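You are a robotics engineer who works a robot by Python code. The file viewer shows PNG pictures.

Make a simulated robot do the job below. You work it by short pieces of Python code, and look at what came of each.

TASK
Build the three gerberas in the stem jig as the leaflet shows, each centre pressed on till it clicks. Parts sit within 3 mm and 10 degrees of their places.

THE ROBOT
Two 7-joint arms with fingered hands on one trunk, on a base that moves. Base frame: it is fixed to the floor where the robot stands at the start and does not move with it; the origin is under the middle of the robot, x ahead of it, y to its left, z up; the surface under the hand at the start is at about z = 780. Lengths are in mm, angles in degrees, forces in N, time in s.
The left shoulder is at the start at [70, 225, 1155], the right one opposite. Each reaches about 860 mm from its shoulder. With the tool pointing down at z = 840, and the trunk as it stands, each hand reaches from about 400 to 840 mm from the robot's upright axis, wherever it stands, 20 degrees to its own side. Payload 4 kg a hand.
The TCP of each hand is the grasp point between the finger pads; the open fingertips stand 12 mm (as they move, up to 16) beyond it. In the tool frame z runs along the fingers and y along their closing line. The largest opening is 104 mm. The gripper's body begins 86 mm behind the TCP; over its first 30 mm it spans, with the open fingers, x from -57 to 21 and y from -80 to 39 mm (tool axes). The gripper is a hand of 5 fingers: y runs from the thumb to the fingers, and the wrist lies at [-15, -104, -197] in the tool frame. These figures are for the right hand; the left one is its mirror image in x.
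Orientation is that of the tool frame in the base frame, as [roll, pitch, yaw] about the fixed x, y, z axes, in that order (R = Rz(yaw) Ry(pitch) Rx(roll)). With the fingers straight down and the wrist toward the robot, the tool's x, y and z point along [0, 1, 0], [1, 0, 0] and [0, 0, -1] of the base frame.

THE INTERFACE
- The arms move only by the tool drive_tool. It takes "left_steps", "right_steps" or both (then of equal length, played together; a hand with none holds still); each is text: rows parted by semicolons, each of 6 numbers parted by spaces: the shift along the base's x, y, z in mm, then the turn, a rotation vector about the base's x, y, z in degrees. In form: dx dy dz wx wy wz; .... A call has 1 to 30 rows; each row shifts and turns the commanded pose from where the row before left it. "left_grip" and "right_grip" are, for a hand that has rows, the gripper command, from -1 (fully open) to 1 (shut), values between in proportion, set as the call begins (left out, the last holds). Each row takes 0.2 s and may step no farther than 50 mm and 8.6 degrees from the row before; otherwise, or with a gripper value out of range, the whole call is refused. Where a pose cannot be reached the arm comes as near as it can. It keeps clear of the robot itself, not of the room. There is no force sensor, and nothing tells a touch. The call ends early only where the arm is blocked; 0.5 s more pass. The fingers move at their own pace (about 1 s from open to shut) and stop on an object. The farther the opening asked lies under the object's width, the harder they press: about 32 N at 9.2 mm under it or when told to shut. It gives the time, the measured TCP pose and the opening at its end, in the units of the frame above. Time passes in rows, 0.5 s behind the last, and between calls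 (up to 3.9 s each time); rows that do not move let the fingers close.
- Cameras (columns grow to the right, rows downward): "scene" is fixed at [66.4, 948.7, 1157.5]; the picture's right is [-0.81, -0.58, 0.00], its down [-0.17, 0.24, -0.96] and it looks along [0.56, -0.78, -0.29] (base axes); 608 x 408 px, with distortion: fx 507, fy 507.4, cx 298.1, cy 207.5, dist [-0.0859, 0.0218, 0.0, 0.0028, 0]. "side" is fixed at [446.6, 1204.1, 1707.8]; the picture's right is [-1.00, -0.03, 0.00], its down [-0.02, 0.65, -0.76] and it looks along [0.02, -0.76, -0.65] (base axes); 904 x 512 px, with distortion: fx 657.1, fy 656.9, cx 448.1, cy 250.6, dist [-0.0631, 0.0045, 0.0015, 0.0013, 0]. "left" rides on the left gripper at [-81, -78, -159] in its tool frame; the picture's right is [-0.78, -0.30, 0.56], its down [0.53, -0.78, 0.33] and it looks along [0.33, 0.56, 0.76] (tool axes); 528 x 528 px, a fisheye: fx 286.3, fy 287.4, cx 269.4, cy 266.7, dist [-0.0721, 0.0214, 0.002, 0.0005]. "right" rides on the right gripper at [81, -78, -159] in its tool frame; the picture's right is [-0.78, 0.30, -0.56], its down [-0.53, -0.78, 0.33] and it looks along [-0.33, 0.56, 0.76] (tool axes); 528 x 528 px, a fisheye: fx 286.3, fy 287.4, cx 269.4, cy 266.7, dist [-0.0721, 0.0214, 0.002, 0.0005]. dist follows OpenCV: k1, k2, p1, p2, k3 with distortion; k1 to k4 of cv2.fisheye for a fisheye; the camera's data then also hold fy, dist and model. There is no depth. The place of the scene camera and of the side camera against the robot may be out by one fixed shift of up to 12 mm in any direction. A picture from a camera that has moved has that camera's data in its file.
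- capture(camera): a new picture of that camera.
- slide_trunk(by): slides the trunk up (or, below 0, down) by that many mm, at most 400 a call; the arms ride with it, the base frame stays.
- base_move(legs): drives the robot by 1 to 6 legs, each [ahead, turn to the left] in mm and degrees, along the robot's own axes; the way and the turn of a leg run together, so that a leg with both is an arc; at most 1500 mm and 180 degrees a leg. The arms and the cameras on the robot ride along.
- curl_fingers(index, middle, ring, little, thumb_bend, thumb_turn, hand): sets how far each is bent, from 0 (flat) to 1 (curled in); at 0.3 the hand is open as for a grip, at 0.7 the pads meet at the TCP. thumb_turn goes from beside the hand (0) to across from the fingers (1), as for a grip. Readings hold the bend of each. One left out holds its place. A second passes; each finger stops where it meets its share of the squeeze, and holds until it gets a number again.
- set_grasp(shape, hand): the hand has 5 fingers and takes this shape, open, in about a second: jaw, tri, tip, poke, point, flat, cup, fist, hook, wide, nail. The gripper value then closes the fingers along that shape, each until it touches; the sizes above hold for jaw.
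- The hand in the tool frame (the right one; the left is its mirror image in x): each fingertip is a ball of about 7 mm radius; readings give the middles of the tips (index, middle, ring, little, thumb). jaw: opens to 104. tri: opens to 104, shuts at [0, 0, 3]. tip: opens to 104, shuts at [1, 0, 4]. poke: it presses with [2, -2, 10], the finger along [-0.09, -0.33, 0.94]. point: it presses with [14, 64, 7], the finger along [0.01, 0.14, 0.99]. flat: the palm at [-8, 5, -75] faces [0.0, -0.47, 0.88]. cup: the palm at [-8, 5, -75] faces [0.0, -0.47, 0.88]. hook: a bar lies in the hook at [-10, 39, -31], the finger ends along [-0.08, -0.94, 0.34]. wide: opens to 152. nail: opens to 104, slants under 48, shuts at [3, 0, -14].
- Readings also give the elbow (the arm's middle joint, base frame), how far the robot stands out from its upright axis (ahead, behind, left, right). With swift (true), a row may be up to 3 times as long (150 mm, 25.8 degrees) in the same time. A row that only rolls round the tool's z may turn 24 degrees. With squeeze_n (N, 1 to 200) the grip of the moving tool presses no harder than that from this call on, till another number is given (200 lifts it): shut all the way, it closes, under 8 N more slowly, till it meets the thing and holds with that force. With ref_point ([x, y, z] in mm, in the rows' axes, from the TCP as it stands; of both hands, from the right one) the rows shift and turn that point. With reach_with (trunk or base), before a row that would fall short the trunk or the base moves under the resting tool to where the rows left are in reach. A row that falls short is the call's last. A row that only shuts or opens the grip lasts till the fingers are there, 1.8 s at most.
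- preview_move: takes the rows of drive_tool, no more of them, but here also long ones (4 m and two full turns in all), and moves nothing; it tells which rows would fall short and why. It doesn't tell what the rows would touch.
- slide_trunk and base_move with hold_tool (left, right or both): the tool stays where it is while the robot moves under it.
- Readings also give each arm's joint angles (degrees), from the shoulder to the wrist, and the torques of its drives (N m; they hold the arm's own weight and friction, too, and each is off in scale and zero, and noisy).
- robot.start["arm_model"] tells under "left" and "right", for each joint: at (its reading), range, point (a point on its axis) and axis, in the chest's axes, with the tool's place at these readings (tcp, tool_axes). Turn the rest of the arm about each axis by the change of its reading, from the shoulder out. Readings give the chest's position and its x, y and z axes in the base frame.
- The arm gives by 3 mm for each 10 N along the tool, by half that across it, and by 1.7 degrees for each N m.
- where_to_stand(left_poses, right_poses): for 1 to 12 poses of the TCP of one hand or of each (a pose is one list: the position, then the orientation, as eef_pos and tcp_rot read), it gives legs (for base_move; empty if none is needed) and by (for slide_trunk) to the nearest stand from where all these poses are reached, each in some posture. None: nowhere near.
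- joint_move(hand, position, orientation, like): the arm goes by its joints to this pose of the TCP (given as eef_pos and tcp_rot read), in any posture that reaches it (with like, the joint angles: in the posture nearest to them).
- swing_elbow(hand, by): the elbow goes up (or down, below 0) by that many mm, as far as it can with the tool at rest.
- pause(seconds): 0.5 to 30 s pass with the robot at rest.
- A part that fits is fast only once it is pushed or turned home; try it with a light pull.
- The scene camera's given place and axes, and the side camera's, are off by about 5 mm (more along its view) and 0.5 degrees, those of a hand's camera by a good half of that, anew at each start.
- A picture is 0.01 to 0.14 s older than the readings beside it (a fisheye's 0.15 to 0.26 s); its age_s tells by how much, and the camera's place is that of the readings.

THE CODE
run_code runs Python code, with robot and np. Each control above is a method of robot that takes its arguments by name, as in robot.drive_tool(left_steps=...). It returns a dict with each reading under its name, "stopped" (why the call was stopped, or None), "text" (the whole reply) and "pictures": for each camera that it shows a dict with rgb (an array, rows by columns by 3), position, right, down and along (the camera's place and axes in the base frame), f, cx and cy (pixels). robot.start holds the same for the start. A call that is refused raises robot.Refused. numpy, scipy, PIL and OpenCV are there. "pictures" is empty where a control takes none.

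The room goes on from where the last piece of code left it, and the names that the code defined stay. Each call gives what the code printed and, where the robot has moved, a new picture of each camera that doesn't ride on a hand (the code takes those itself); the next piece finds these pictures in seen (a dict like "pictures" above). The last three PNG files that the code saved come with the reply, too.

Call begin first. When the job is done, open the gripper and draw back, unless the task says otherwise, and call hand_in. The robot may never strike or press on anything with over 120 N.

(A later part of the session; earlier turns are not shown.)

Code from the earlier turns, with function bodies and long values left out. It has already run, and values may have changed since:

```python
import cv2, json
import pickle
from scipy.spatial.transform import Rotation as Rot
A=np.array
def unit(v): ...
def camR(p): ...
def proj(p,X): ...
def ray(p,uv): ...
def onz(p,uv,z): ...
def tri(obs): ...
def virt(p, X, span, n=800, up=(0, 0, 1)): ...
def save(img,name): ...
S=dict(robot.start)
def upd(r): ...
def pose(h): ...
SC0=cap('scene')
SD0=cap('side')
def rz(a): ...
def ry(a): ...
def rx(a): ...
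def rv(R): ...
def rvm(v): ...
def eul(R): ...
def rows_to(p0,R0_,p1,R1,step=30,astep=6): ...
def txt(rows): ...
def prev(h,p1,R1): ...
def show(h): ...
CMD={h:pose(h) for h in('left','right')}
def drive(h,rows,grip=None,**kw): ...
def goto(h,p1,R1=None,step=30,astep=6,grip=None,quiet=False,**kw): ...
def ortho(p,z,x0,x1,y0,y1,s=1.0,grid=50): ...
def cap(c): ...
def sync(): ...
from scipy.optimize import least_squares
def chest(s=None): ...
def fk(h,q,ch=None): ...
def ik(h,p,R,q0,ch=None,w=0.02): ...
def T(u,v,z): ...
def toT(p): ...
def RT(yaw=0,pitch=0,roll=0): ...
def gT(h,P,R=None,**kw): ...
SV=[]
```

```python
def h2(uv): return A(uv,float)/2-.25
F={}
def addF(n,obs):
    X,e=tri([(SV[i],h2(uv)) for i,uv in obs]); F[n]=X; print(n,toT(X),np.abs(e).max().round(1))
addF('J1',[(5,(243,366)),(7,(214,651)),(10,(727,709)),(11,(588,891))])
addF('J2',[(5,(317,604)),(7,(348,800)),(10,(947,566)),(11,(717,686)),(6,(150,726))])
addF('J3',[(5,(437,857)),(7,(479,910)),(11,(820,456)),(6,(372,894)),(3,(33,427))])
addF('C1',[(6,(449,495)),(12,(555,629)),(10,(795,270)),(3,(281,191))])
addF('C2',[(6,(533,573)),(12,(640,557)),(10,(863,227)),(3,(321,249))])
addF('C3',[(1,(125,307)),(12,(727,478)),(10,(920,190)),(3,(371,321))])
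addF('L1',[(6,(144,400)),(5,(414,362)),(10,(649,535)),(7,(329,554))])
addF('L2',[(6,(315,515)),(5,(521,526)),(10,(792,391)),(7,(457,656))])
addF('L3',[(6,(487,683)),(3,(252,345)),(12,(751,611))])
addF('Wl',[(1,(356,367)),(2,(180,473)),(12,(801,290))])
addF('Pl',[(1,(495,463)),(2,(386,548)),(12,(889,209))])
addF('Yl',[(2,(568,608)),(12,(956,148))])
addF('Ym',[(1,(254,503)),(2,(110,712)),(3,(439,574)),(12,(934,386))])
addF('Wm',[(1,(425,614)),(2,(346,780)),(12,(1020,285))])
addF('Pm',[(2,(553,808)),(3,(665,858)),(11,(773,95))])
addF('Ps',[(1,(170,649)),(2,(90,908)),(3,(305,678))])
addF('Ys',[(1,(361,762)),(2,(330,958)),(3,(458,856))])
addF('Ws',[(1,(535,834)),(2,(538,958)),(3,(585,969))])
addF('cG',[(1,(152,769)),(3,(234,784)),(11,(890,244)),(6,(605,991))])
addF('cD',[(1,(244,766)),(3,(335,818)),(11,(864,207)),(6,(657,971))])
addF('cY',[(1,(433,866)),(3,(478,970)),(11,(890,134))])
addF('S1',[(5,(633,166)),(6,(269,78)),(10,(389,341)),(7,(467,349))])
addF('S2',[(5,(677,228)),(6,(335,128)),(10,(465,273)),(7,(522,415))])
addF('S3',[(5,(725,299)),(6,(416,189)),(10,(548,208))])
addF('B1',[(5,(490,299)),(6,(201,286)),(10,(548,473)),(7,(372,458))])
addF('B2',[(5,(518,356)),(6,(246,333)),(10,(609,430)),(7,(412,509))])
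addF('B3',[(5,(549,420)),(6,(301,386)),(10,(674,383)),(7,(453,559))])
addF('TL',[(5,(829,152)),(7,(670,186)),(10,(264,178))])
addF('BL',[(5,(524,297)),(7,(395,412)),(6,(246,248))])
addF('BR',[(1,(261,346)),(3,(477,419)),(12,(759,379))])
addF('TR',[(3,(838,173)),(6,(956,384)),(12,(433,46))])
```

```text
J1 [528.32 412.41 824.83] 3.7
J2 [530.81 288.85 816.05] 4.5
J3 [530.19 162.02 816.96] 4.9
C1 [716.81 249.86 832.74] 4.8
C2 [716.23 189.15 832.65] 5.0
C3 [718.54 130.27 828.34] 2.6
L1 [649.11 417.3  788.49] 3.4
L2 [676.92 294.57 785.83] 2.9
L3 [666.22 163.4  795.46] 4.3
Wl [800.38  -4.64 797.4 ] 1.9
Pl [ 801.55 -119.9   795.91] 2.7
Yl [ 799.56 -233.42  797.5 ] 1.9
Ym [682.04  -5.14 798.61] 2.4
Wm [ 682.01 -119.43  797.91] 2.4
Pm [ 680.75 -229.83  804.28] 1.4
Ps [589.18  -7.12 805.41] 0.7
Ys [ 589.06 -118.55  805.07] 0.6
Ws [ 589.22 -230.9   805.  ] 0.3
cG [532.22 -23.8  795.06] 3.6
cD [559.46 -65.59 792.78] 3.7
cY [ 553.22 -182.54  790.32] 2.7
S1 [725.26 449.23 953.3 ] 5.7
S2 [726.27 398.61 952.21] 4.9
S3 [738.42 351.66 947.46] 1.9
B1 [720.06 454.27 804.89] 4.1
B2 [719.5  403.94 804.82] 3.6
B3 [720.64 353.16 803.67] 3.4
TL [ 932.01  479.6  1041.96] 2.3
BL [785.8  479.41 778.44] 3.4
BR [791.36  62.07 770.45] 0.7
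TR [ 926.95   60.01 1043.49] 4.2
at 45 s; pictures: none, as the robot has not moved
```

```python
MAN={'J1':[(5,(243,366)),(7,(214,651)),(10,(727,709)),(11,(588,891))],
'J2':[(5,(317,604)),(7,(348,800)),(10,(947,566)),(11,(717,686)),(6,(150,726))],
'J3':[(5,(437,857)),(7,(479,910)),(11,(820,456)),(6,(372,894)),(3,(33,427))],
'C1':[(6,(449,495)),(12,(555,629)),(10,(795,270)),(3,(281,191))],
'C2':[(6,(533,573)),(12,(640,557)),(10,(863,227)),(3,(321,249))],
'C3':[(1,(125,307)),(12,(727,478)),(10,(920,190)),(3,(371,321))],
'L1':[(6,(144,400)),(5,(414,362)),(10,(649,535)),(7,(329,554))],
'L2':[(6,(315,515)),(5,(521,526)),(10,(792,391)),(7,(457,656))],
'L3':[(6,(487,683)),(3,(252,345)),(12,(751,611))],
'Wl':[(1,(356,367)),(2,(180,473)),(12,(801,290))],
'Pl':[(1,(495,463)),(2,(386,548)),(12,(889,209))],
'Yl':[(2,(568,608)),(12,(956,148))],
'Ym':[(1,(254,503)),(2,(110,712)),(3,(439,574)),(12,(934,386))],
'Wm':[(1,(425,614)),(2,(346,780)),(12,(1020,285))],
'Pm':[(2,(553,808)),(3,(665,858)),(11,(773,95))],
'Ps':[(1,(170,649)),(2,(90,908)),(3,(305,678))],
'Ys':[(1,(361,762)),(2,(330,958)),(3,(458,856))],
'Ws':[(1,(535,834)),(2,(538,958)),(3,(585,969))],
'cG':[(1,(152,769)),(3,(234,784)),(11,(890,244)),(6,(605,991))],
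'cD':[(1,(244,766)),(3,(335,818)),(11,(864,207)),(6,(657,971))],
'cY':[(1,(433,866)),(3,(478,970)),(11,(890,134))],
'S1':[(5,(633,166)),(6,(269,78)),(10,(389,341)),(7,(467,349))],
'S2':[(5,(677,228)),(6,(335,128)),(10,(465,273)),(7,(522,415))],
'S3':[(5,(725,299)),(6,(416,189)),(10,(548,208))],
'B1':[(5,(490,299)),(6,(201,286)),(10,(548,473)),(7,(372,458))],
'B2':[(5,(518,356)),(6,(246,333)),(10,(609,430)),(7,(412,509))],
'B3':[(5,(549,420)),(6,(301,386)),(10,(674,383)),(7,(453,559))],
'TL':[(5,(829,152)),(7,(670,186)),(10,(264,178))],
'BL':[(5,(524,297)),(7,(395,412)),(6,(246,248))],
'BR':[(1,(261,346)),(3,(477,419)),(12,(759,379))],
'TR':[(3,(838,173)),(6,(956,384)),(12,(433,46))]}
SC0['cam']='scene';SD0['cam']='side'
SV+= [SC0,SD0]   # 14, 15
OBS=[(n,i,h2(uv)) for n,o in MAN.items() for i,uv in o]
OBS+=[('J1',14,A((268.5,345.5))),('J2',14,A((305,301))),('J1',15,A((484,388))),('J2',15,A((468,335))),('J3',15,A((454,287))),('C1',14,A((209,262.3))),('C2',14,A((226.5,250))),('C3',14,A((243,239))),('S1',14,A((114.5,227))),('S2',14,A((140,216))),('S3',14,A((163.5,206))),('BL',14,A((76,353))),('BL',15,A((339,462))),('TR',14,A((162,116))),('TR',15,A((221,188))),('TL',15,A((201,373))),('Yl',15,A((308,194))),('Ym',15,A((367,245))),('Ym',14,A((289,234)))]
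CAL={c:np.zeros(9) for c in('left','right','scene','side')}
def fix(p,cal=None,dp=None):
    c=(cal or CAL)[p['cam']]; R=camR(p); U,_,Vt=np.linalg.svd(R); R=U@Vt
    d=c[:6] if dp is None else c[:6]+dp
    q=dict(p); q['position']=p['position']+R@d[:3]; R2=R@rvm(d[3:6])
    q['right'],q['down'],q['along']=R2.T
    q['f']=p['f']*(1+c[6]/100); q['fy']=p['fy']*(1+c[6]/100); q['cx']=p['cx']+c[7]; q['cy']=p['cy']+c[8]
    return q
def BA(OBS,F,views,sig=0.4,pp=(0.3,0.04),intr=1e-3):
    names=sorted({o[0] for o in OBS}); ni={n:i for i,n in enumerate(names)}
    cams=list(CAL); vs=sorted({o[1] for o in OBS})
    by={v:([ni[o[0]] for o in OBS if o[1]==v],A([o[2] for o in OBS if o[1]==v])) for v in vs}
    x0=np.r_[np.concatenate([CAL[c] for c in cams]),np.zeros(6*len(vs)),np.concatenate([F[n] for n in names])]
    def un(x): return {c:x[9*i:9*i+9] for i,c in enumerate(cams)},x[36:36+6*len(vs)].reshape(-1,6),x[36+6*len(vs):].reshape(-1,3)
    def f(x):
        cal,dp,X=un(x); r=[]
        for k,v in enumerate(vs):
            r.append(((proj(fix(views[v],cal,dp[k]),X[by[v][0]])-by[v][1])/sig).ravel())
        for c in cams: r.append(cal[c]/A([10,10,10,1,1,1,intr*.5,intr*2,intr*2]))
        r.append((dp/A([pp[0]]*3+[pp[1]]*3)).ravel())
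        return np.concatenate(r)
    s=least_squares(f,x0,loss='soft_l1',f_scale=2,x_scale='jac',max_nfev=40)
    cal,dp,X=un(s.x)
    for c in cams: CAL[c]=cal[c].copy(); print(c,cal[c])
    sd=np.sqrt(np.diag(np.linalg.inv(s.jac.T@s.jac)))
    print('sd',sd[:6],sd[9:15])
    for n in names: F[n]=X[ni[n]].copy()
    for k,v in enumerate(vs):
        e=proj(fix(views[v],cal,dp[k]),X[by[v][0]])-by[v][1]
        print(v,views[v]['cam'],len(e),'rms',np.sqrt((e**2).mean()).round(2),'dp',dp[k])
    return {v:dp[k] for k,v in enumerate(vs)}
DP=BA(OBS,F,SV)
for n in F: print(n,toT(F[n]))
```

```text
left [ 6.82 -2.53  0.01  0.27  0.31 -0.2   0.    0.   -0.  ]
right [-0.01  2.31  1.14  0.12  0.1  -0.1   0.    0.    0.  ]
scene [-4.5   3.57  8.92  0.42  0.01 -0.51  0.   -0.    0.  ]
side [-14.98  -1.7   -3.89   0.02   0.13  -0.19   0.    -0.     0.  ]
sd [3.03 1.96 3.95 0.15 0.16 0.09] [2.97 1.95 3.97 0.11 0.13 0.09]
1 right 12 rms 0.21 dp [-0.13 -0.27  0.29  0.02 -0.    0.02]
2 right 9 rms 0.12 dp [ 0.24 -0.02  0.05  0.01  0.02 -0.01]
3 right 15 rms 0.22 dp [ 0.09 -0.33 -0.48  0.    0.01  0.04]
5 right 13 rms 0.43 dp [ 0.03  0.49  0.79 -0.19  0.02 -0.01]
6 right 17 rms 0.44 dp [-1.47  0.76 -0.41  0.02 -0.25 -0.74]
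7 right 12 rms 0.3 dp [ 0.41 -0.34 -0.08  0.02  0.04  0.05]
10 left 14 rms 0.33 dp [-0.59 -0.03 -0.07  0.01 -0.07  0.  ]
11 left 7 rms 0.43 dp [ 0.   -0.14  0.04  0.02  0.01  0.01]
12 left 11 rms 0.3 dp [ 0.61  0.16  0.02 -0.03  0.05 -0.02]
14 scene 11 rms 0.28 dp [-0.    0.    0.01  0.    0.   -0.  ]
15 side 8 rms 0.7 dp [-0.01 -0.   -0.    0.    0.   -0.  ]
J1 [529.2  409.06 816.32]
J2 [529.26 284.26 816.85]
J3 [528.98 158.74 816.45]
C1 [714.05 244.54 832.73]
C2 [714.01 184.4  832.66]
C3 [714.07 124.37 832.62]
L1 [645.24 411.22 792.75]
L2 [672.08 291.29 791.94]
L3 [664.72 158.98 794.2 ]
Wl [792.86  -8.19 805.31]
Pl [ 793.3  -119.21  805.38]
Yl [ 793.94 -231.65  803.63]
Ym [678.62  -8.31 805.14]
Wm [ 678.91 -119.84  804.52]
Pm [ 678.59 -231.64  804.97]
Ps [588.86  -9.22 805.6 ]
Ys [ 588.96 -119.91  805.49]
Ws [ 589.29 -231.52  805.54]
cG [531.13 -26.56 795.83]
cD [558.36 -68.12 793.56]
cY [ 550.97 -183.05  793.27]
S1 [720.71 444.1  953.29]
S2 [721.36 394.16 952.71]
S3 [720.91 344.3  953.72]
B1 [715.04 447.95 807.99]
B2 [714.18 398.57 808.62]
B3 [715.   348.68 808.39]
TL [ 933.98  476.51 1040.06]
BL [782.22 476.24 778.49]
BR [779.81  56.84 783.18]
TR [ 929.63   57.4  1041.35]
at 45 s; pictures: none, as the robot has not moved
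```

```python
def wait(s=0.8): return upd(robot.pause(seconds=s))
def look(h,P,R,**kw):
    gT(h,P,R,**kw); wait(0.8); p=cap(h); return p
V=[SC0,SD0]
wait(); V.append(cap('left')); V.append(cap('right'))
gT('left',(560,360,1020),RT(0))
for P,R in [((560,360,1020),RT(0,0,0)),((600,300,1000),RT(-20,-35,0)),((560,300,960),RT(-65,0,0)),((560,250,950),RT(-30,0,-35)),((580,300,1000),RT(0,25,0)),((570,380,1000),RT(10,0,35)),((560,430,920),RT(30,0,0)),((570,420,900),RT(0,0,0)),((650,210,920),RT(-15,0,0))]:
    V.append(look('left',P,R))
gT('left',(560,400,1060),RT(0)); gT('left',(520,540,1120),RT(0))
```

```text
left [ 561.94  360.57 1021.  ] err [1.94 0.57 1.  ] q [  40.   32.  -34.  127.   30. -108.   48.] elb [ 343.  591. 1030.] open 103.7 zc 1234.1
left [ 561.68  360.33 1021.1 ] err [1.68 0.33 1.1 ] q [  40.   32.  -34.  127.   30. -108.   48.] elb [ 343.  591. 1030.] open 103.7 zc 1234.1
left [ 603.15  300.4  1000.5 ] err [3.15 0.4  0.5 ] q [ 21.  38. -39. 129.   3. -56.  43.] elb [256. 619. 992.] open 103.7 zc 1234.1
left [562.52 300.04 961.4 ] err [2.52 0.04 1.4 ] q [ 53.  45. -57. 111.  73. -67. -10.] elb [ 348.  641. 1094.] open 103.7 zc 1234.7
left [563.88 249.92 950.7 ] err [ 3.88 -0.08  0.7 ] q [ 41.  42. -50. 107.  75. -56.  28.] elb [ 324.  634. 1047.] open 103.7 zc 1234.7
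left [ 582.29  300.51 1000.7 ] err [2.29 0.51 0.7 ] q [  68.   30.  -62.  100.   62. -102.   60.] elb [ 421.  569. 1133.] open 103.7 zc 1236.0
left [ 572.9   380.76 1000.5 ] err [2.9  0.76 0.5 ] q [  95.   28. -108.  113.   53. -108.   83.] elb [ 446.  560. 1260.] open 103.7 zc 1238.7
left [561.99 431.35 919.9 ] err [ 1.99  1.35 -0.1 ] q [  84.   52. -108.  122.   39.  -85.  111.] elb [ 362.  671. 1215.] open 103.7 zc 1238.9
left [571.65 420.68 901.1 ] err [1.65 0.68 1.1 ] q [  87.   57. -113.  120.   34.  -60.   85.] elb [ 338.  690. 1216.] open 103.7 zc 1234.6
left [652.46 211.2  919.3 ] err [ 2.46  1.2  -0.7 ] q [  87.   22. -107.   95.   48.  -57.   76.] elb [ 455.  531. 1215.] open 103.7 zc 1234.1
left [ 562.42  400.38 1060.5 ] err [2.42 0.38 0.5 ] q [ 104.   59. -102.  128.   60.  -74.   75.] elb [ 326.  699. 1279.] open 103.7 zc 1238.3
left [ 521.75  541.91 1120.5 ] err [1.75 1.91 0.5 ] q [111.  86. -94. 129.  76. -75.  45.] elb [ 184.  754. 1250.] open 103.7 zc 1238.3
at 75 s; pictures: scene, side
```

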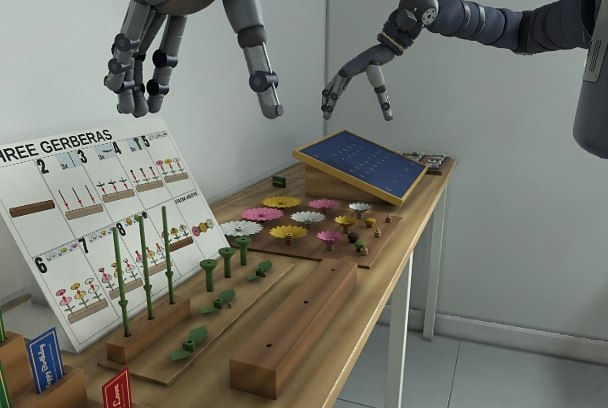

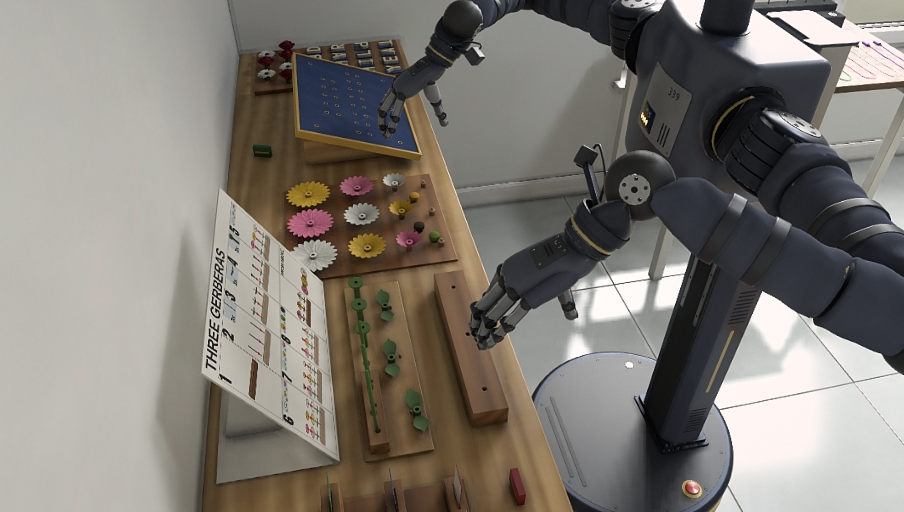

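```python
for P,R in [((560,100,1020),RT(0,0,0)),((620,100,1000),RT(15,-30,0)),((570,200,960),RT(70,0,0)),((580,220,950),RT(35,0,35)),((600,130,1000),RT(10,25,0)),((600,60,1000),RT(0,0,-30)),((600,-40,920),RT(-25,0,0)),((700,-120,890),RT(0,0,0)),((620,-90,890),RT(25,0,0)),((640,190,910),RT(15,0,0)),((565,260,900),RT(35,0,0)),((560,340,1000),RT(30,0,0))]:
    V.append(look('right',P,R))
gT('right',(560,0,1080),RT(10))
def sheet(imgs,cols,name=None):
    imgs=[i['rgb'] if isinstance(i,dict) else i for i in imgs]
    h=max(i.shape[0] for i in imgs); w=max(i.shape[1] for i in imgs); rows=-(-len(imgs)//cols)
    o=np.zeros((rows*h,cols*w,3),np.uint8)
    for k,i in enumerate(imgs): o[k//cols*h:k//cols*h+i.shape[0],k%cols*w:k%cols*w+i.shape[1]]=i
    if name: save(o,name)
    return o
sheet([cv2.resize(p['rgb'],(330,330),interpolation=cv2.INTER_AREA) for p in V[2:]],5,'a.png');print(len(V))
```

```text
right [ 559.82   97.91 1019.5 ] err [-0.18 -2.09 -0.5 ] q [  77.   39.  -80.  124. -134.   92. -100.] elb [ 402. -218. 1185.] open 103.7 zc 1236.7
!! t: 78.9
left_eef_pos: [380.5, 648.0, 1120.0]
left_tcp_rot: [-179.8, 0.0, 103.5]
left_opening: 103.7
left_shape: jaw
left_bend: [0.3, 0.3, 0.3, 0.3, 0.3, 0.97]
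left_fingertips: [[-5.4, 58.2, 3.0], [11.3, 59.4, 3.9], [27.6, 60.0, -0.1], [43.1, 57.2, -18.9], [-0.6, -59.0, 1.6]]
left_joint angles: [112.5, 85.9, -96.2, 128.5, 75.9, -75.0, 45.1]
left_joint torques: [8.07, -3.9, 5.68, -1.04, -0.5, 0.5, 0.03]
left_elbow: [4.6, 775.4, 1253.4]
right_eef_pos: [564.8, 237.4, 1005.8]
right_tcp_rot: [157.7, -0.8, 115.0]
right_opening: 103.7
right_shape: jaw
right_bend: [0.3, 0.3, 0.3, 0.3, 0.3, 0.97]
right_
Traceback (most recent call last):
  File "code15", line 3, in <module>
    V.append(look('right',P,R))
             ~~~~^^^^^^^^^^^^^
  File "code14", line 4, in look
    gT(h,P,R,**kw); wait(0.8); p=cap(h); return p
    ~~^^^^^^^^^^^^
  File "code9", line 6, in gT
    r=goto(h,T(*P),R,quiet=True,**kw); pm,Rm=pose(h)
  File "code4", line 19, in goto
    print('!!',r['text'][:600]); raise RuntimeError('off target %s %s'%(pm,CMD[h][0]))
                                 ^^^^^^^^^^^^^^^^^^^^^^^^^^^^^^^^^^^^^^^^^^^^^^^^^^^^^
RuntimeError: off target [ 564.8  237.4 1005.8] [ 579.1   242.98 1000.  ]
at 79 s; pictures: scene, side
```

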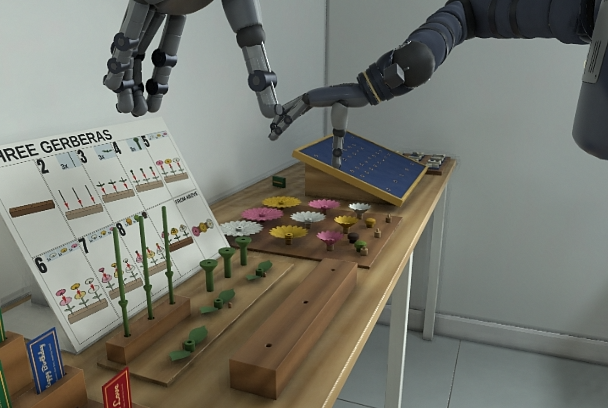

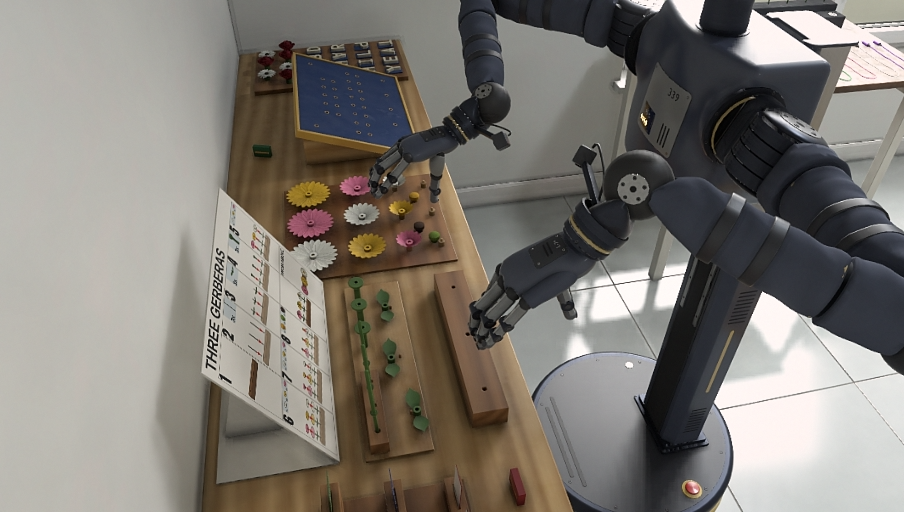

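```python
show('right')
r=wait(0.5); print(r['text'][r['text'].find('right_eef'):])
sync()
prev('right',T(620,100,1000),RT(15,-30,0))
```

```text
right t 78.9 pos [564.8, 237.4, 1005.8] rot [157.7, -0.8, 115.0] open 103.7 q [93.5, 44.1, -112.3, 127.0, -163.8, 65.8, -82.6] elb [434.9, -146.2, 1242.0]
right_eef_pos: [564.8, 237.7, 1006.0]
right_tcp_rot: [157.7, -0.8, 115.0]
right_opening: 103.7
right_shape: jaw
right_bend: [0.3, 0.3, 0.3, 0.3, 0.3, 0.97]
right_fingertips: [[6.2, 58.9, 3.4], [-11.3, 59.0, 4.5], [-28.0, 59.6, -0.2], [-42.7, 56.8, -18.4], [-0.1, -58.5, 1.8]]
right_joint angles: [93.5, 44.1, -112.2, 127.0, -163.7, 65.8, -82.7]
right_joint torques: [12.3, 0.2, 6.35, 0.24, -0.9, -0.02, -0.13]
right_elbow: [434.9, -146.2, 1242.0]
trunk travel left (down, up): [-730.0, 210.0]
robot x, y, heading: [17.0, 210.0, 13.4]
stands out: [604.0, 270.0, 621.0, 515.0]
chest position: [22.9, 213.1, 1235.7]
chest axes: [[0.9741, 0.2261, -0.0001], [-0.2261, 0.9741, 0.0], [0.0001, 0.0, 1.0]]
right hand would fall short: row 1, 2 (row 1: joint 5 at its end (1 is at the shoulder); short by 8.0 mm and 4.0 degrees; another posture of the arm reaches the last pose; with reach_with the robot looks for a place from which the rows are in reach)
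right fingertips at the last pose, as now bent (base frame): [[622.0, 274.0, 1025.0], [631.0, 260.0, 1025.0], [638.0, 244.0, 1028.0], [635.0, 225.0, 1044.0], [535.0, 220.0, 967.0]]
at 79 s; pictures: scene, side
```

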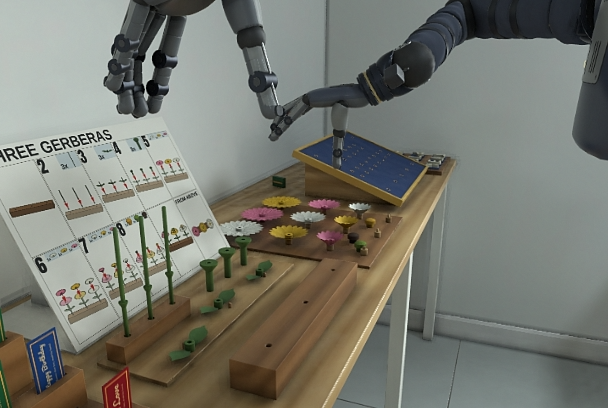

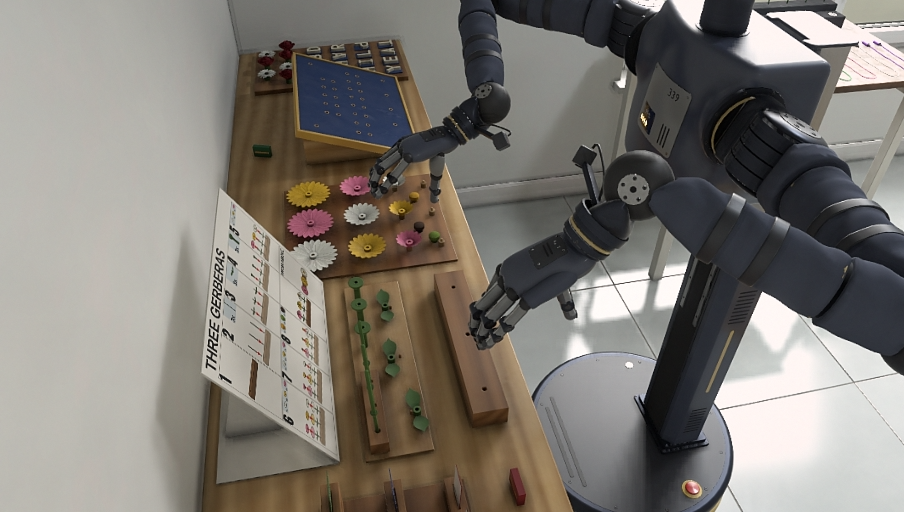

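```python
V.append(cap('right'))
gT('right',(520,-20,1130),RT(10))
q=A(S['right_joint angles']); like=q.copy(); like[4]+=180; like[5]*=-1; like[6]+=180
print(like)
r=upd(robot.joint_move(hand='right',position=list(T(520,-20,1130)),orientation=list(eul(RT(10))),like=list(like))); wait(); sync(); show('right')
```

```text
right [ 519.68  -19.55 1130.4 ] err [-0.32  0.45  0.4 ] q [ 121.   67. -105.  132. -103.   71. -122.] elb [ 264. -320. 1310.] open 103.7 zc 1237.1
[ 121.4   67.1 -105.2  132.4   77.4  -70.8   58. ]
right t 87.3 pos [511.0, 102.3, 1129.1] rot [-179.8, 0.0, 113.8] open 103.7 q [117.9, 67.3, -100.7, 131.9, 77.7, -72.8, 57.2] elb [333.2, -250.7, 1300.8]
at 87 s; pictures: scene, side
```

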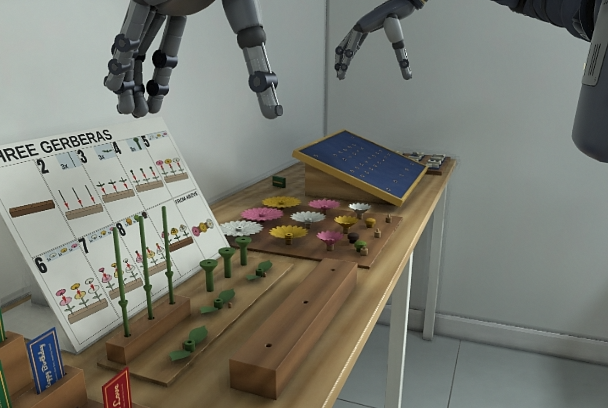

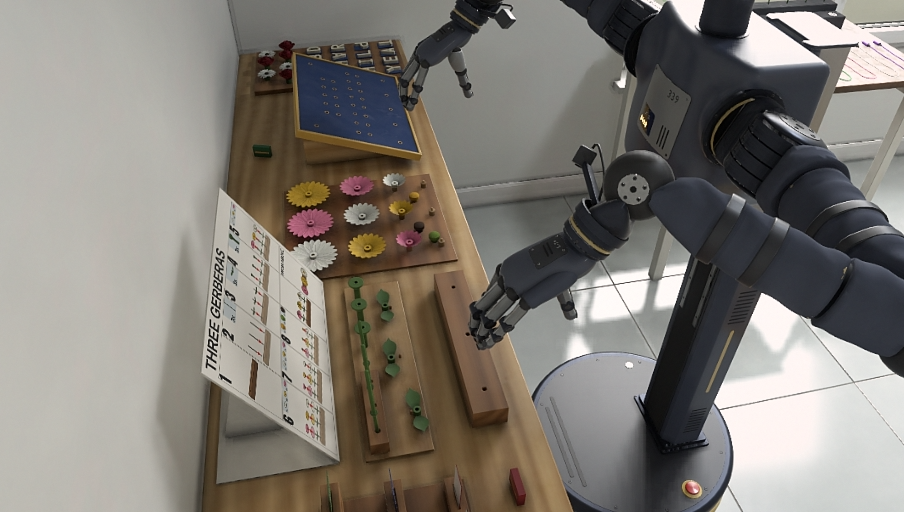

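```python
for P,R in [((620,100,1000),RT(15,-35,0)),((570,200,960),RT(70,0,0)),((580,220,950),RT(35,0,35)),((600,130,1000),RT(10,25,0)),((600,60,1000),RT(0,0,-30)),((600,-40,920),RT(-25,0,0)),((700,-120,890),RT(0,0,0)),((620,-90,890),RT(25,0,0)),((640,190,910),RT(15,0,0)),((565,260,900),RT(35,0,0)),((560,340,1000),RT(30,0,0))]:
    V.append(look('right',P,R))
gT('right',(560,0,1080),RT(10))
def sheet(imgs,cols,name=None):
    imgs=[i['rgb'] if isinstance(i,dict) else i for i in imgs]
    h=max(i.shape[0] for i in imgs); w=max(i.shape[1] for i in imgs); rows=-(-len(imgs)//cols)
    o=np.zeros((rows*h,cols*w,3),np.uint8)
    for k,i in enumerate(imgs): o[k//cols*h:k//cols*h+i.shape[0],k%cols*w:k%cols*w+i.shape[1]]=i
    if name: save(o,name)
    return o
sheet([cv2.resize(p['rgb'],(330,330),interpolation=cv2.INTER_AREA) for p in V[2:]],5,'a.png');print(len(V))
```

```text
right [ 620.9   100.31 1001.1 ] err [0.9  0.31 1.1 ] q [  82.   47. -108.  126.   -7.  -64.  100.] elb [ 371. -257. 1196.] open 103.8 zc 1236.3
right [568.13 201.15 962.3 ] err [-1.87  1.15  2.3 ] q [ 72.  32. -80. 103.  76. -56.  -2.] elb [ 413. -184. 1147.] open 103.8 zc 1236.3
right [579.33 220.66 952.3 ] err [-0.67  0.66  2.3 ] q [ 61.  34. -74.  98.  81. -44.  30.] elb [ 390. -199. 1104.] open 103.8 zc 1236.1
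right [ 600.48  131.18 1002.3 ] err [0.48 1.18 2.3 ] q [ 84.  27. -84.  92.  75. -87.  55.] elb [ 443. -155. 1205.] open 103.8 zc 1235.4
right [ 598.53   60.15 1002.4 ] err [-1.47  0.15  2.4 ] q [  91.   26. -101.  111.   46. -102.   74.] elb [ 442. -152. 1236.] open 103.8 zc 1235.3
right [599.52 -39.07 922.3 ] err [-0.48  0.93  2.3 ] q [ 78.  52. -96. 115.  38. -81.  96.] elb [ 350. -273. 1183.] open 103.8 zc 1234.4
right [ 699.84 -119.    891.  ] err [-0.16  1.    1.  ] q [ 78.  54. -99.  88.  54. -44.  52.] elb [ 337. -282. 1187.] open 103.8 zc 1233.1
right [619.93 -88.25 892.  ] err [-0.07  1.75  2.  ] q [  80.   64. -104.  102.   65.  -34.   25.] elb [ 294. -314. 1202.] open 103.8 zc 1231.8
right [638.83 191.04 911.  ] err [-1.17  1.04  1.  ] q [ 76.  23. -95.  97.  41. -65.  70.] elb [ 438. -140. 1159.] open 103.8 zc 1233.7
right [565.07 262.49 900.2 ] err [0.07 2.49 0.2 ] q [ 76.  18. -99. 103.  41. -60.  63.] elb [ 449. -112. 1157.] open 103.8 zc 1233.6
right [ 560.19  341.86 1003.5 ] err [0.19 1.86 3.5 ] q [ 85.   5. -91.  97.  51. -74.  68.] elb [ 468.  -37. 1206.] open 103.8 zc 1233.6
right [ 560.5     2.06 1080.6 ] err [0.5  2.06 0.6 ] q [ 90.  61. -82. 127.  64. -76.  58.] elb [ 315. -305. 1243.] open 103.8 zc 1238.9
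26
at 122 s; pictures: scene, side, a.png
```

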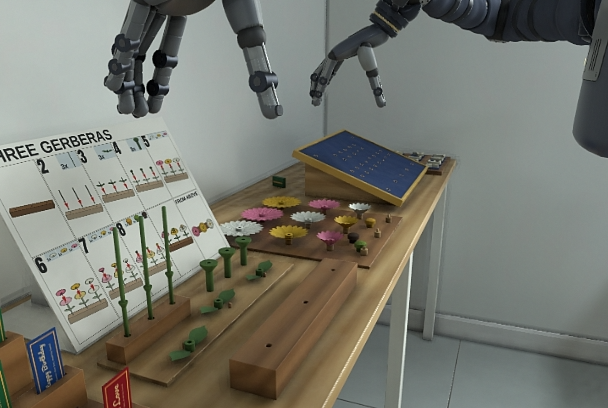

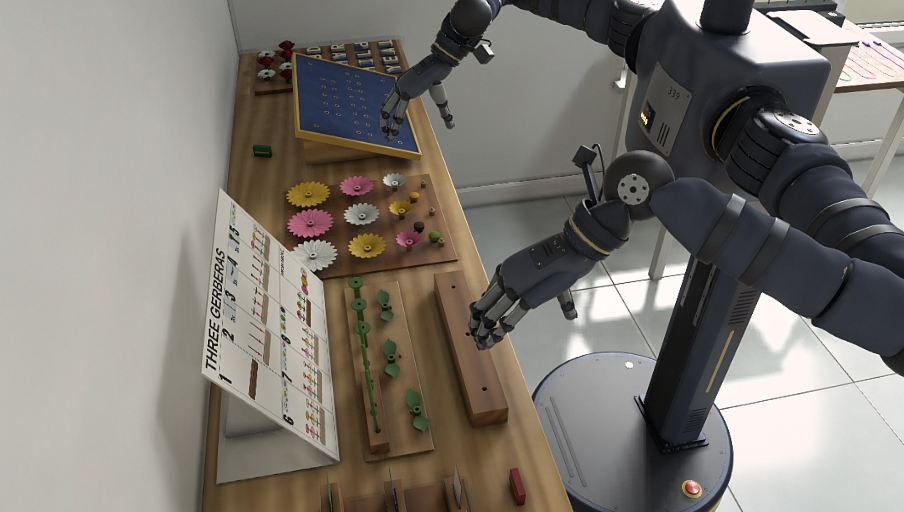

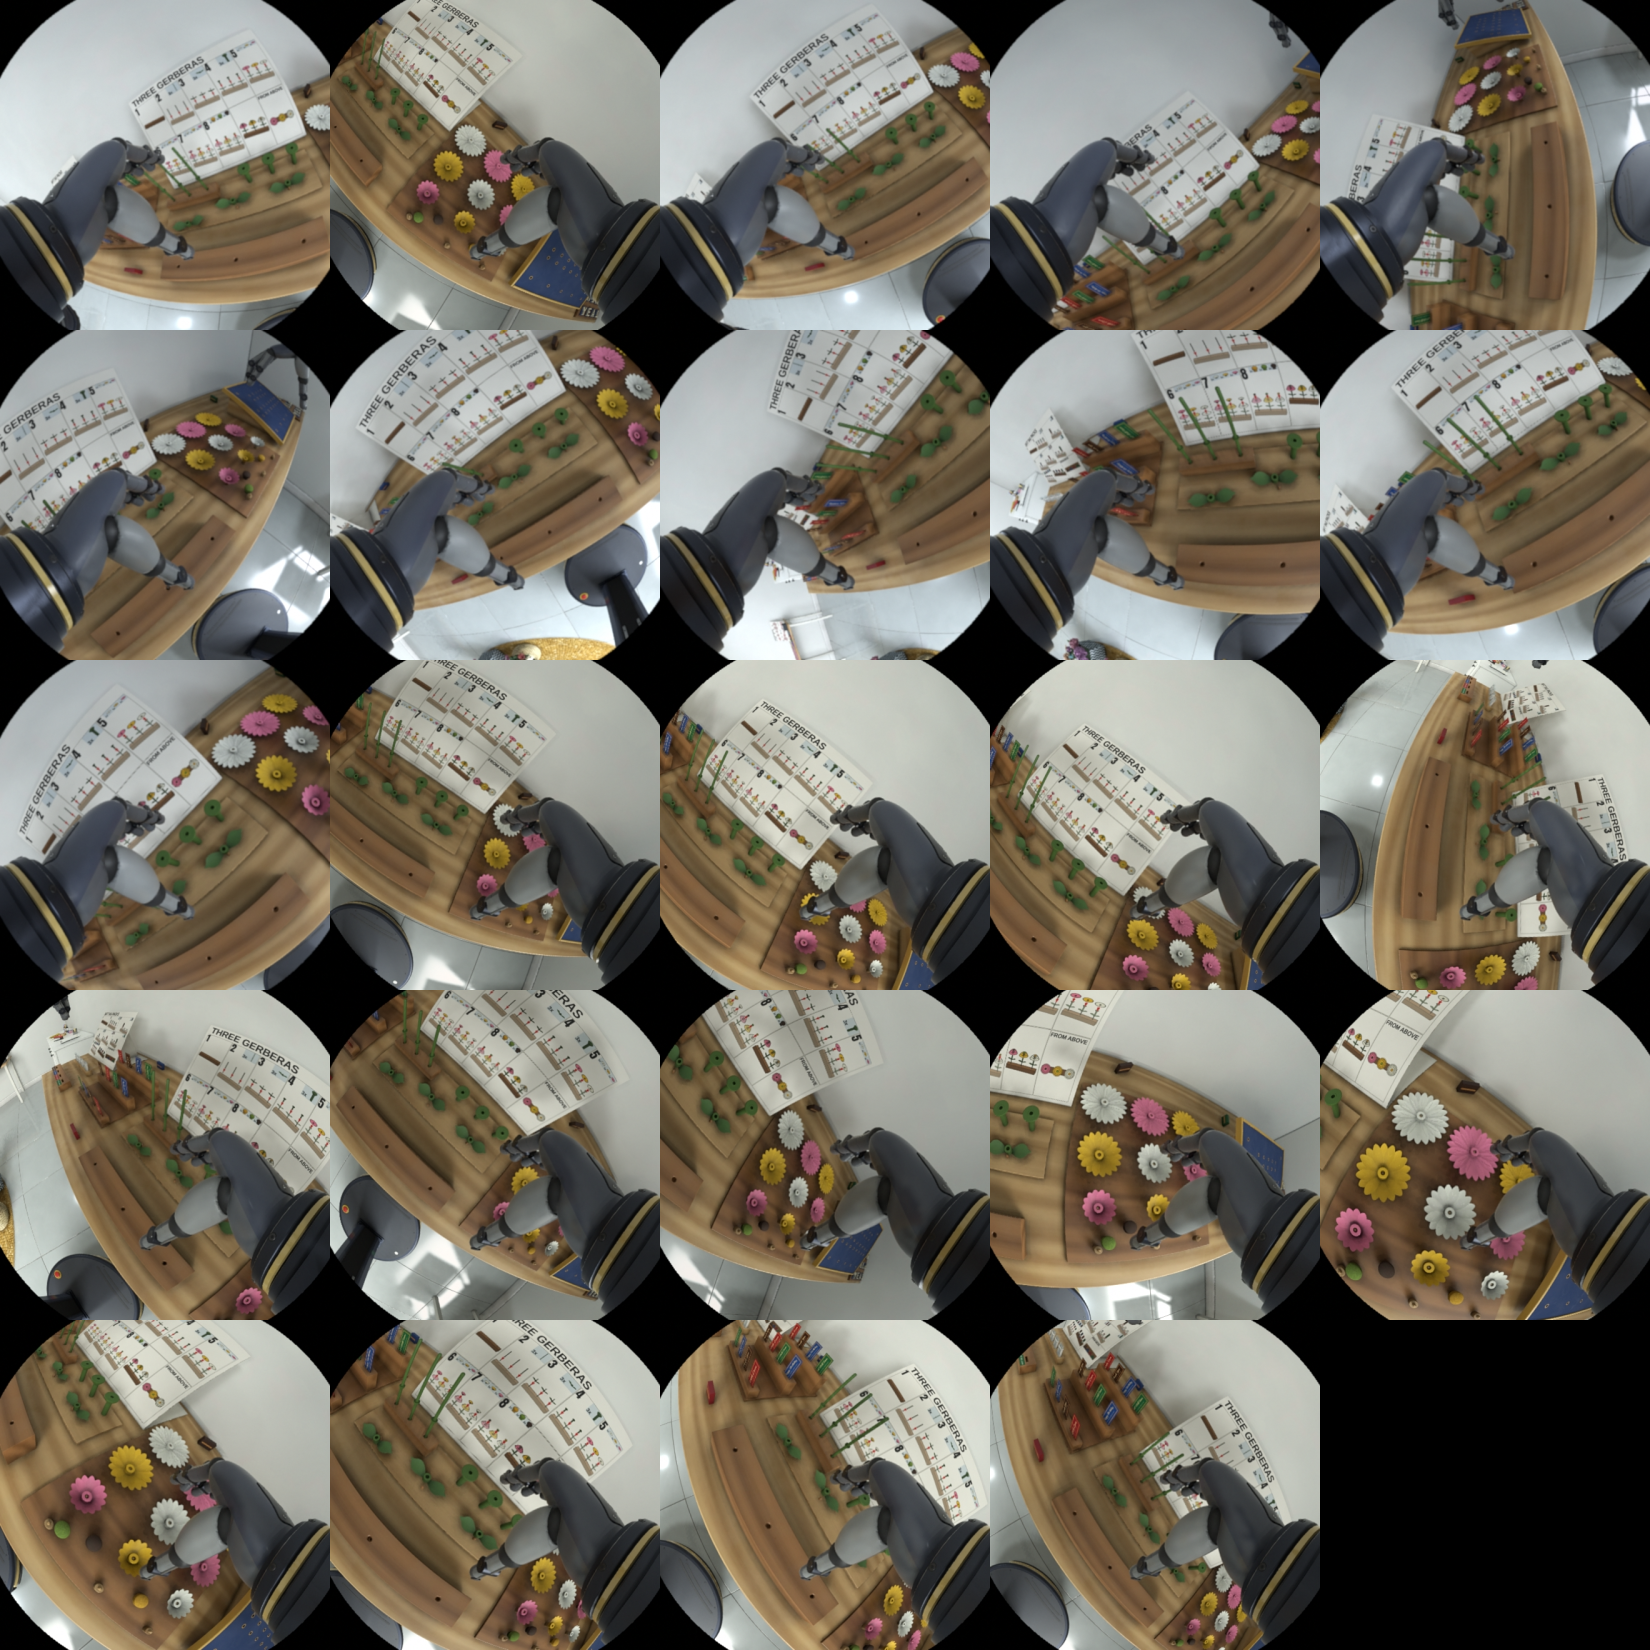

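```python
def gray(p):
    if 'g' not in p: p['g']=cv2.cvtColor(p['rgb'],cv2.COLOR_RGB2GRAY).astype(np.float32)
    return p['g']
def patch(p,X,e1,e2,half,res,img=None):
    n=int(round(half/res)); a=np.arange(-n,n+1)*res
    P=X+a[None,:,None]*e1+a[:,None,None]*e2
    m=proj(p,P).astype(np.float32)
    im=gray(p) if img is None else img
    ok=m.min()>2 and m[...,0].max()<im.shape[1]-3 and m[...,1].max()<im.shape[0]-3
    if p['model']=='fisheye': ok=ok and np.hypot(m[...,0]-p['cx'],m[...,1]-p['cy']).max()<280
    return cv2.remap(im,m[...,0],m[...,1],cv2.INTER_CUBIC),ok
def peak(c):
    j,i=np.unravel_index(c.argmax(),c.shape)
    if i in(0,c.shape[1]-1) or j in(0,c.shape[0]-1): return None
    dx=.5*(c[j,i-1]-c[j,i+1])/(c[j,i-1]-2*c[j,i]+c[j,i+1]); dy=.5*(c[j-1,i]-c[j+1,i])/(c[j-1,i]-2*c[j,i]+c[j+1,i])
    return i+dx-(c.shape[1]-1)/2,j+dy-(c.shape[0]-1)/2,c[j,i]
HM={}
for h in('left','right'):
    m=np.zeros((528,528),np.uint8)
    pl=A([(0,650),(70,622),(140,640),(250,510),(330,450),(380,432),(470,458),(535,500),(520,535),(470,565),(420,600),(510,700),(600,765),(632,800),(615,838),(520,820),(350,725),(275,860),(275,930),(210,1056),(0,1056)])/2
    if h=='right': pl[:,0]=538-pl[:,0]; pl=np.r_[pl]
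    cv2.fillPoly(m,[pl.round().astype(np.int32)],1); HM[h]=cv2.dilate(m,np.ones((11,11),np.uint8))
e1L=unit(F['BR']+F['TR']-F['BL']-F['TL']); e2L=F['BL']+F['BR']-F['TL']-F['TR']; e2L=unit(e2L-e1L*(e2L@e1L)); cL=(F['BR']+F['TR']+F['BL']+F['TL'])/4
ref=fix(V[23]); 
FT={}
for nm,rf in(('a',V[23]),('b',V[19])):
    rf=fix(rf); im,_=patch(rf,cL,e1L,e2L,215,1.0)
    im=cv2.GaussianBlur(im,(0,0),1.2); mk=np.zeros(im.shape,np.uint8); mk[215-140:215+125,15:-15]=1
    if nm=='a': mk[:,230:]=0
    else: mk[:,:230]=0
    pts=cv2.goodFeaturesToTrack(im,22,0.03,28,mask=mk,blockSize=13)[:,0]
    for k,(x,y) in enumerate(pts):
        X=cL+(x-215)*e1L+(y-215)*e2L; t,ok=patch(rf,X,e1L,e2L,12,.5); uv=proj(rf,X).round().astype(int)
        if ok and not HM['right'][uv[1],uv[0]]: F[f'{nm}{k}']=X; FT[f'{nm}{k}']=(t,e1L,e2L,12,.5,0.85)
ex,ey=A([1.,0,0]),A([0,1.,0])
def radial(fn,half,res):
    n=int(round(half/res)); a=np.arange(-n,n+1)*res; r=np.hypot(a[None],a[:,None]); return cv2.GaussianBlur(fn(r).astype(np.float32),(0,0),0.9/res)
for n in('J1','J2','J3','C1','C2','C3'): FT[n]=(radial(lambda r:r>3.3,8,.25),ex,ey,8,.25,.8)
for n in('L1','L2','L3'): FT[n]=(radial(lambda r:r>3.3,5.5,.25),ex,ey,5.5,.25,.75)
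for n in('Wl','Pl','Yl','Ym','Wm','Pm','Ps','Ys','Ws'): FT[n]=(radial(lambda r:r>3.3,6,.25),ex,ey,6,.25,.7)
def match(p,n,sr):
    t,e1,e2,half,res,thr=FT[n]; X=F[n]
    d=unit(X-p['position'])
    if abs(d@np.cross(e1,e2))<(0.4 if n[0] in'ab' else 0.55): return None
    im,ok=patch(p,X,e1,e2,half+sr,res)
    if not ok: return None
    uv=proj(p,X).round().astype(int)
    if p['cam'] in HM and HM[p['cam']][uv[1],uv[0]]: return None
    k=peak(cv2.matchTemplate(im,t,cv2.TM_CCOEFF_NORMED))
    if k is None or k[2]<thr: return None
    return proj(p,X+k[0]*res*e1+k[1]*res*e2)
for it,sr in enumerate((6,3)):
    OBS=[]
    for i,p in enumerate(V):
        q=fix(p,dp=None if it==0 else DP.get(i))
        for n in FT:
            uv=match(q,n,sr)
            if uv is not None: OBS.append((n,i,uv))
    OBS=[o for o in OBS if sum(x[0]==o[0] for x in OBS)>=4]
    print(len(OBS))
    DP=BA(OBS,F,V,sig=0.15,pp=(0.25,0.04),intr=1)
for n in F:
    if n[0] not in 'ab': print(n,toT(F[n]),sum(x[0]==n for x in OBS))
```

```text
907
left [ 3.38 -0.6  -0.06  0.21  0.47 -0.37 -0.26  0.89  0.12]
right [-0.22 -1.08 -0.35  0.01  0.32 -0.01  0.03  0.79  0.97]
scene [-2.35 -1.99  5.56  0.2  -0.12 -0.28 -0.06  0.29 -0.2 ]
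side [-6.   -3.31  0.75 -0.07 -0.29 -0.19 -0.24 -0.9  -0.18]
sd [0.23 0.25 0.34 0.04 0.05 0.03] [0.22 0.22 0.29 0.04 0.04 0.03]
0 scene 32 rms 0.05 dp [-0. -0.  0.  0. -0. -0.]
1 side 50 rms 0.06 dp [-0. -0.  0. -0. -0. -0.]
2 left 49 rms 0.06 dp [ 0.29 -0.06 -0.06 -0.01  0.04  0.01]
3 right 50 rms 0.05 dp [ 0.16  0.11  0.    0.02  0.03 -0.07]
4 left 48 rms 0.1 dp [ 0.04  0.12  0.34 -0.01 -0.03 -0.03]
5 left 28 rms 0.05 dp [ 0.09  1.07 -0.11 -0.09  0.11  0.07]
6 left 22 rms 0.11 dp [-0.27 -1.01 -0.03  0.11 -0.03 -0.04]
7 left 32 rms 0.07 dp [ 0.17 -0.35  0.03  0.1   0.01  0.02]
8 left 44 rms 0.07 dp [ 0.15  0.59  0.09 -0.04  0.01  0.07]
9 left 26 rms 0.06 dp [-0.01 -0.66  0.11  0.03 -0.03 -0.  ]
10 left 14 rms 0.1 dp [-0.38  0.7   0.08 -0.09 -0.02 -0.  ]
11 left 31 rms 0.07 dp [-0.3  -0.53 -0.3   0.05  0.02 -0.02]
12 left 40 rms 0.08 dp [ 0.14  0.22 -0.16 -0.02 -0.06 -0.06]
13 right 49 rms 0.06 dp [-0.03 -0.16 -0.9   0.02 -0.    0.08]
14 right 50 rms 0.05 dp [-0.29 -1.12  0.29  0.08  0.01  0.02]
15 right 47 rms 0.05 dp [-1.25  0.52 -0.26 -0.05 -0.04 -0.07]
16 right 21 rms 0.12 dp [-0.17 -0.07  0.64  0.02 -0.03  0.1 ]
17 right 35 rms 0.07 dp [-0.11 -0.21 -0.03  0.04 -0.03 -0.08]
18 right 41 rms 0.07 dp [ 0.4   0.03 -1.1   0.   -0.03  0.04]
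19 right 35 rms 0.06 dp [-0.08 -0.25  0.62 -0.1   0.01 -0.  ]
20 right 16 rms 0.06 dp [-0.6   0.37 -0.11 -0.02 -0.06 -0.07]
21 right 12 rms 0.05 dp [ 0.63  0.02  0.32  0.02  0.06 -0.06]
22 right 36 rms 0.06 dp [ 0.31 -0.31  0.75 -0.02  0.03  0.03]
23 right 45 rms 0.06 dp [ 0.61  1.12 -1.16  0.03  0.05 -0.05]
24 right 32 rms 0.11 dp [-0.09 -0.06  0.61 -0.01 -0.02  0.06]
25 right 22 rms 0.1 dp [ 0.07  0.15 -0.63 -0.06  0.03  0.08]
928
left [ 3.38 -0.58 -0.13  0.21  0.46 -0.37 -0.24  0.87  0.12]
right [-0.23 -1.08 -0.37  0.    0.32 -0.01  0.03  0.8   1.01]
scene [-2.2  -1.8   5.06  0.19 -0.13 -0.28 -0.01  0.27 -0.04]
side [-6.16 -3.22  0.61 -0.11 -0.26 -0.2  -0.24 -0.62  0.31]
sd [0.22 0.25 0.32 0.04 0.04 0.03] [0.22 0.22 0.28 0.04 0.04 0.03]
0 scene 34 rms 0.05 dp [-0. -0.  0.  0. -0. -0.]
1 side 54 rms 0.06 dp [-0. -0.  0. -0. -0. -0.]
2 left 49 rms 0.06 dp [ 0.28 -0.05 -0.07 -0.01  0.04  0.01]
3 right 48 rms 0.05 dp [ 0.16  0.12  0.01  0.02  0.03 -0.08]
4 left 49 rms 0.1 dp [ 0.07  0.1   0.32 -0.01 -0.03 -0.03]
5 left 36 rms 0.06 dp [ 0.08  1.08 -0.08 -0.09  0.11  0.07]
6 left 22 rms 0.11 dp [-0.28 -1.01 -0.04  0.11 -0.03 -0.04]
7 left 34 rms 0.07 dp [ 0.15 -0.35  0.02  0.1   0.02  0.02]
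8 left 45 rms 0.07 dp [ 0.15  0.6   0.09 -0.04  0.01  0.07]
9 left 29 rms 0.06 dp [-0.01 -0.65  0.11  0.03 -0.03 -0.  ]
10 left 14 rms 0.11 dp [-0.4   0.71  0.09 -0.09 -0.02 -0.  ]
11 left 31 rms 0.07 dp [-0.31 -0.51 -0.29  0.05  0.02 -0.02]
12 left 41 rms 0.08 dp [ 0.15  0.22 -0.15 -0.02 -0.06 -0.06]
13 right 49 rms 0.06 dp [-0.02 -0.16 -0.9   0.02 -0.01  0.08]
14 right 50 rms 0.05 dp [-0.28 -1.11  0.29  0.08  0.01  0.02]
15 right 48 rms 0.05 dp [-1.32  0.43 -0.29 -0.06 -0.03 -0.07]
16 right 21 rms 0.12 dp [-0.17 -0.06  0.65  0.02 -0.03  0.1 ]
17 right 35 rms 0.07 dp [-0.1  -0.19 -0.02  0.04 -0.04 -0.08]
18 right 41 rms 0.06 dp [ 0.4   0.03 -1.09  0.   -0.03  0.04]
19 right 35 rms 0.06 dp [-0.08 -0.25  0.61 -0.1   0.01 -0.  ]
20 right 16 rms 0.06 dp [-0.6   0.37 -0.11 -0.02 -0.05 -0.07]
21 right 12 rms 0.05 dp [ 0.64  0.01  0.31  0.02  0.06 -0.06]
22 right 36 rms 0.06 dp [ 0.31 -0.32  0.75 -0.03  0.03  0.03]
23 right 45 rms 0.06 dp [ 0.63  1.12 -1.15  0.03  0.05 -0.05]
24 right 32 rms 0.11 dp [-0.1  -0.05  0.62 -0.01 -0.03  0.06]
25 right 22 rms 0.09 dp [ 0.05  0.15 -0.61 -0.06  0.03  0.09]
J1 [528.06 412.02 819.75] 14
J2 [528.29 287.06 819.36] 17
J3 [528.51 162.12 819.26] 19
C1 [713.77 247.86 836.18] 16
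C2 [713.9  187.9  836.14] 17
C3 [714.07 127.88 836.02] 17
L1 [643.61 414.39 798.53] 18
L2 [670.49 294.44 798.33] 20
L3 [664.32 162.61 798.08] 18
Wl [794.16  -4.89 807.23] 14
Pl [ 794.75 -117.01  807.21] 6
Yl [ 793.94 -231.65  803.63] 0
Ym [679.38  -5.25 807.09] 18
Wm [ 679.76 -117.31  806.88] 10
Pm [ 678.59 -231.64  804.97] 0
Ps [589.55  -6.21 807.07] 18
Ys [ 589.58 -117.57  806.82] 9
Ws [ 589.89 -229.69  806.43] 6
cG [531.13 -26.56 795.83] 0
cD [558.36 -68.12 793.56] 0
cY [ 550.97 -183.05  793.27] 0
S1 [720.71 444.1  953.29] 0
S2 [721.36 394.16 952.71] 0
S3 [720.91 344.3  953.72] 0
B1 [715.04 447.95 807.99] 0
B2 [714.18 398.57 808.62] 0
B3 [715.   348.68 808.39] 0
TL [ 933.98  476.51 1040.06] 0
BL [782.22 476.24 778.49] 0
BR [779.81  56.84 783.18] 0
TR [ 929.63   57.4  1041.35] 0
at 122 s; pictures: none, as the robot has not moved
```

```python
VF=[fix(p,dp=DP[i]) for i,p in enumerate(V)]
pickle.dump((CAL,F,FT,DP),open('cal.pkl','wb'))
# rebuild leaflet templates about the fitted points
LM=[n for n in FT if n[0] in 'ab' and sum(x[0]==n for x in OBS)>=4]
P=A([F[n] for n in LM]); c=P.mean(0); print('leaflet flatness',np.linalg.svd(P-c)[1]/np.sqrt(len(P)))
def loc(p,names=None,verbose=True):
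    names=names or LM+EXTRA
    dp=np.zeros(6); obs=[]
    for sr in(4,2):
        q=fix(p,dp=dp); obs=[(n,match(q,n,sr)) for n in names]; obs=[o for o in obs if o[1] is not None]
        if len(obs)<1: break
        X=A([F[o[0]] for o in obs]); uv=A([o[1] for o in obs])
        s=least_squares(lambda d:np.r_[((proj(fix(p,dp=d),X)-uv)/0.1).ravel(),d/A([.6]*3+[.07]*3)],dp,loss='soft_l1',f_scale=1.5); dp=s.x
    q=fix(p,dp=dp); q['n']=len(obs)
    if verbose and len(obs): print('  loc',p['cam'],len(obs),'rms',np.sqrt(((proj(q,X)-uv)**2).mean()).round(2),'dp',dp,'sd',np.sqrt(np.diag(np.linalg.inv(s.jac.T@s.jac)))[:3])
    elif verbose: print('  loc',p['cam'],'NO LANDMARKS')
    return q
EXTRA=[]
# mean camera-in-tool
MT={}
for h in('left','right'):
    ts=[];rs=[]
    for p in V:
        if p['cam']==h:
            q=fix(p); t=A(p['S'][h+'_eef_pos']); R=Rot.from_euler('xyz',p['S'][h+'_tcp_rot'],degrees=True).as_matrix()
            ts.append(R.T@(q['position']-t)); rs.append(R.T@camR(q))
    MT[h]=(np.mean(ts,0),Rot.from_matrix(rs).mean().as_matrix()); print(h,MT[h][0],np.std(ts,0),np.std([rv(r@MT[h][1].T) for r in rs],0))
def tcp_of(q):
    t,Rm=MT[q['cam']]; R=camR(q)@Rm.T; return q['position']-R@t,R
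def vs(X,span,ids,n=400,cols=4,name='a.png',views=None):
    return sheet([virt((views or VF)[i],X,span,n) for i in ids],cols,name)
_=vs(F['C2']-A([0,0,25]),90,[0,1,5,23,17,22,11,12],name='a.png')
_=vs(F['L2']-A([0,0,5]),110,[0,1,5,23,17,22,11,24],name='b.png')
_=vs(T(718,398,880),220,[0,5,10,11,23,24,17,16],name='c.png')
```

```text
leaflet flatness [110.81  76.24   0.06]
left [ -83.63  -79.08 -158.8 ] [0.72 0.89 0.69] [0.11 0.06 0.07]
right [  82.6   -78.62 -159.56] [0.57 0.8  1.17] [0.06 0.08 0.09]
at 122 s; pictures: a.png, b.png, c.png
```

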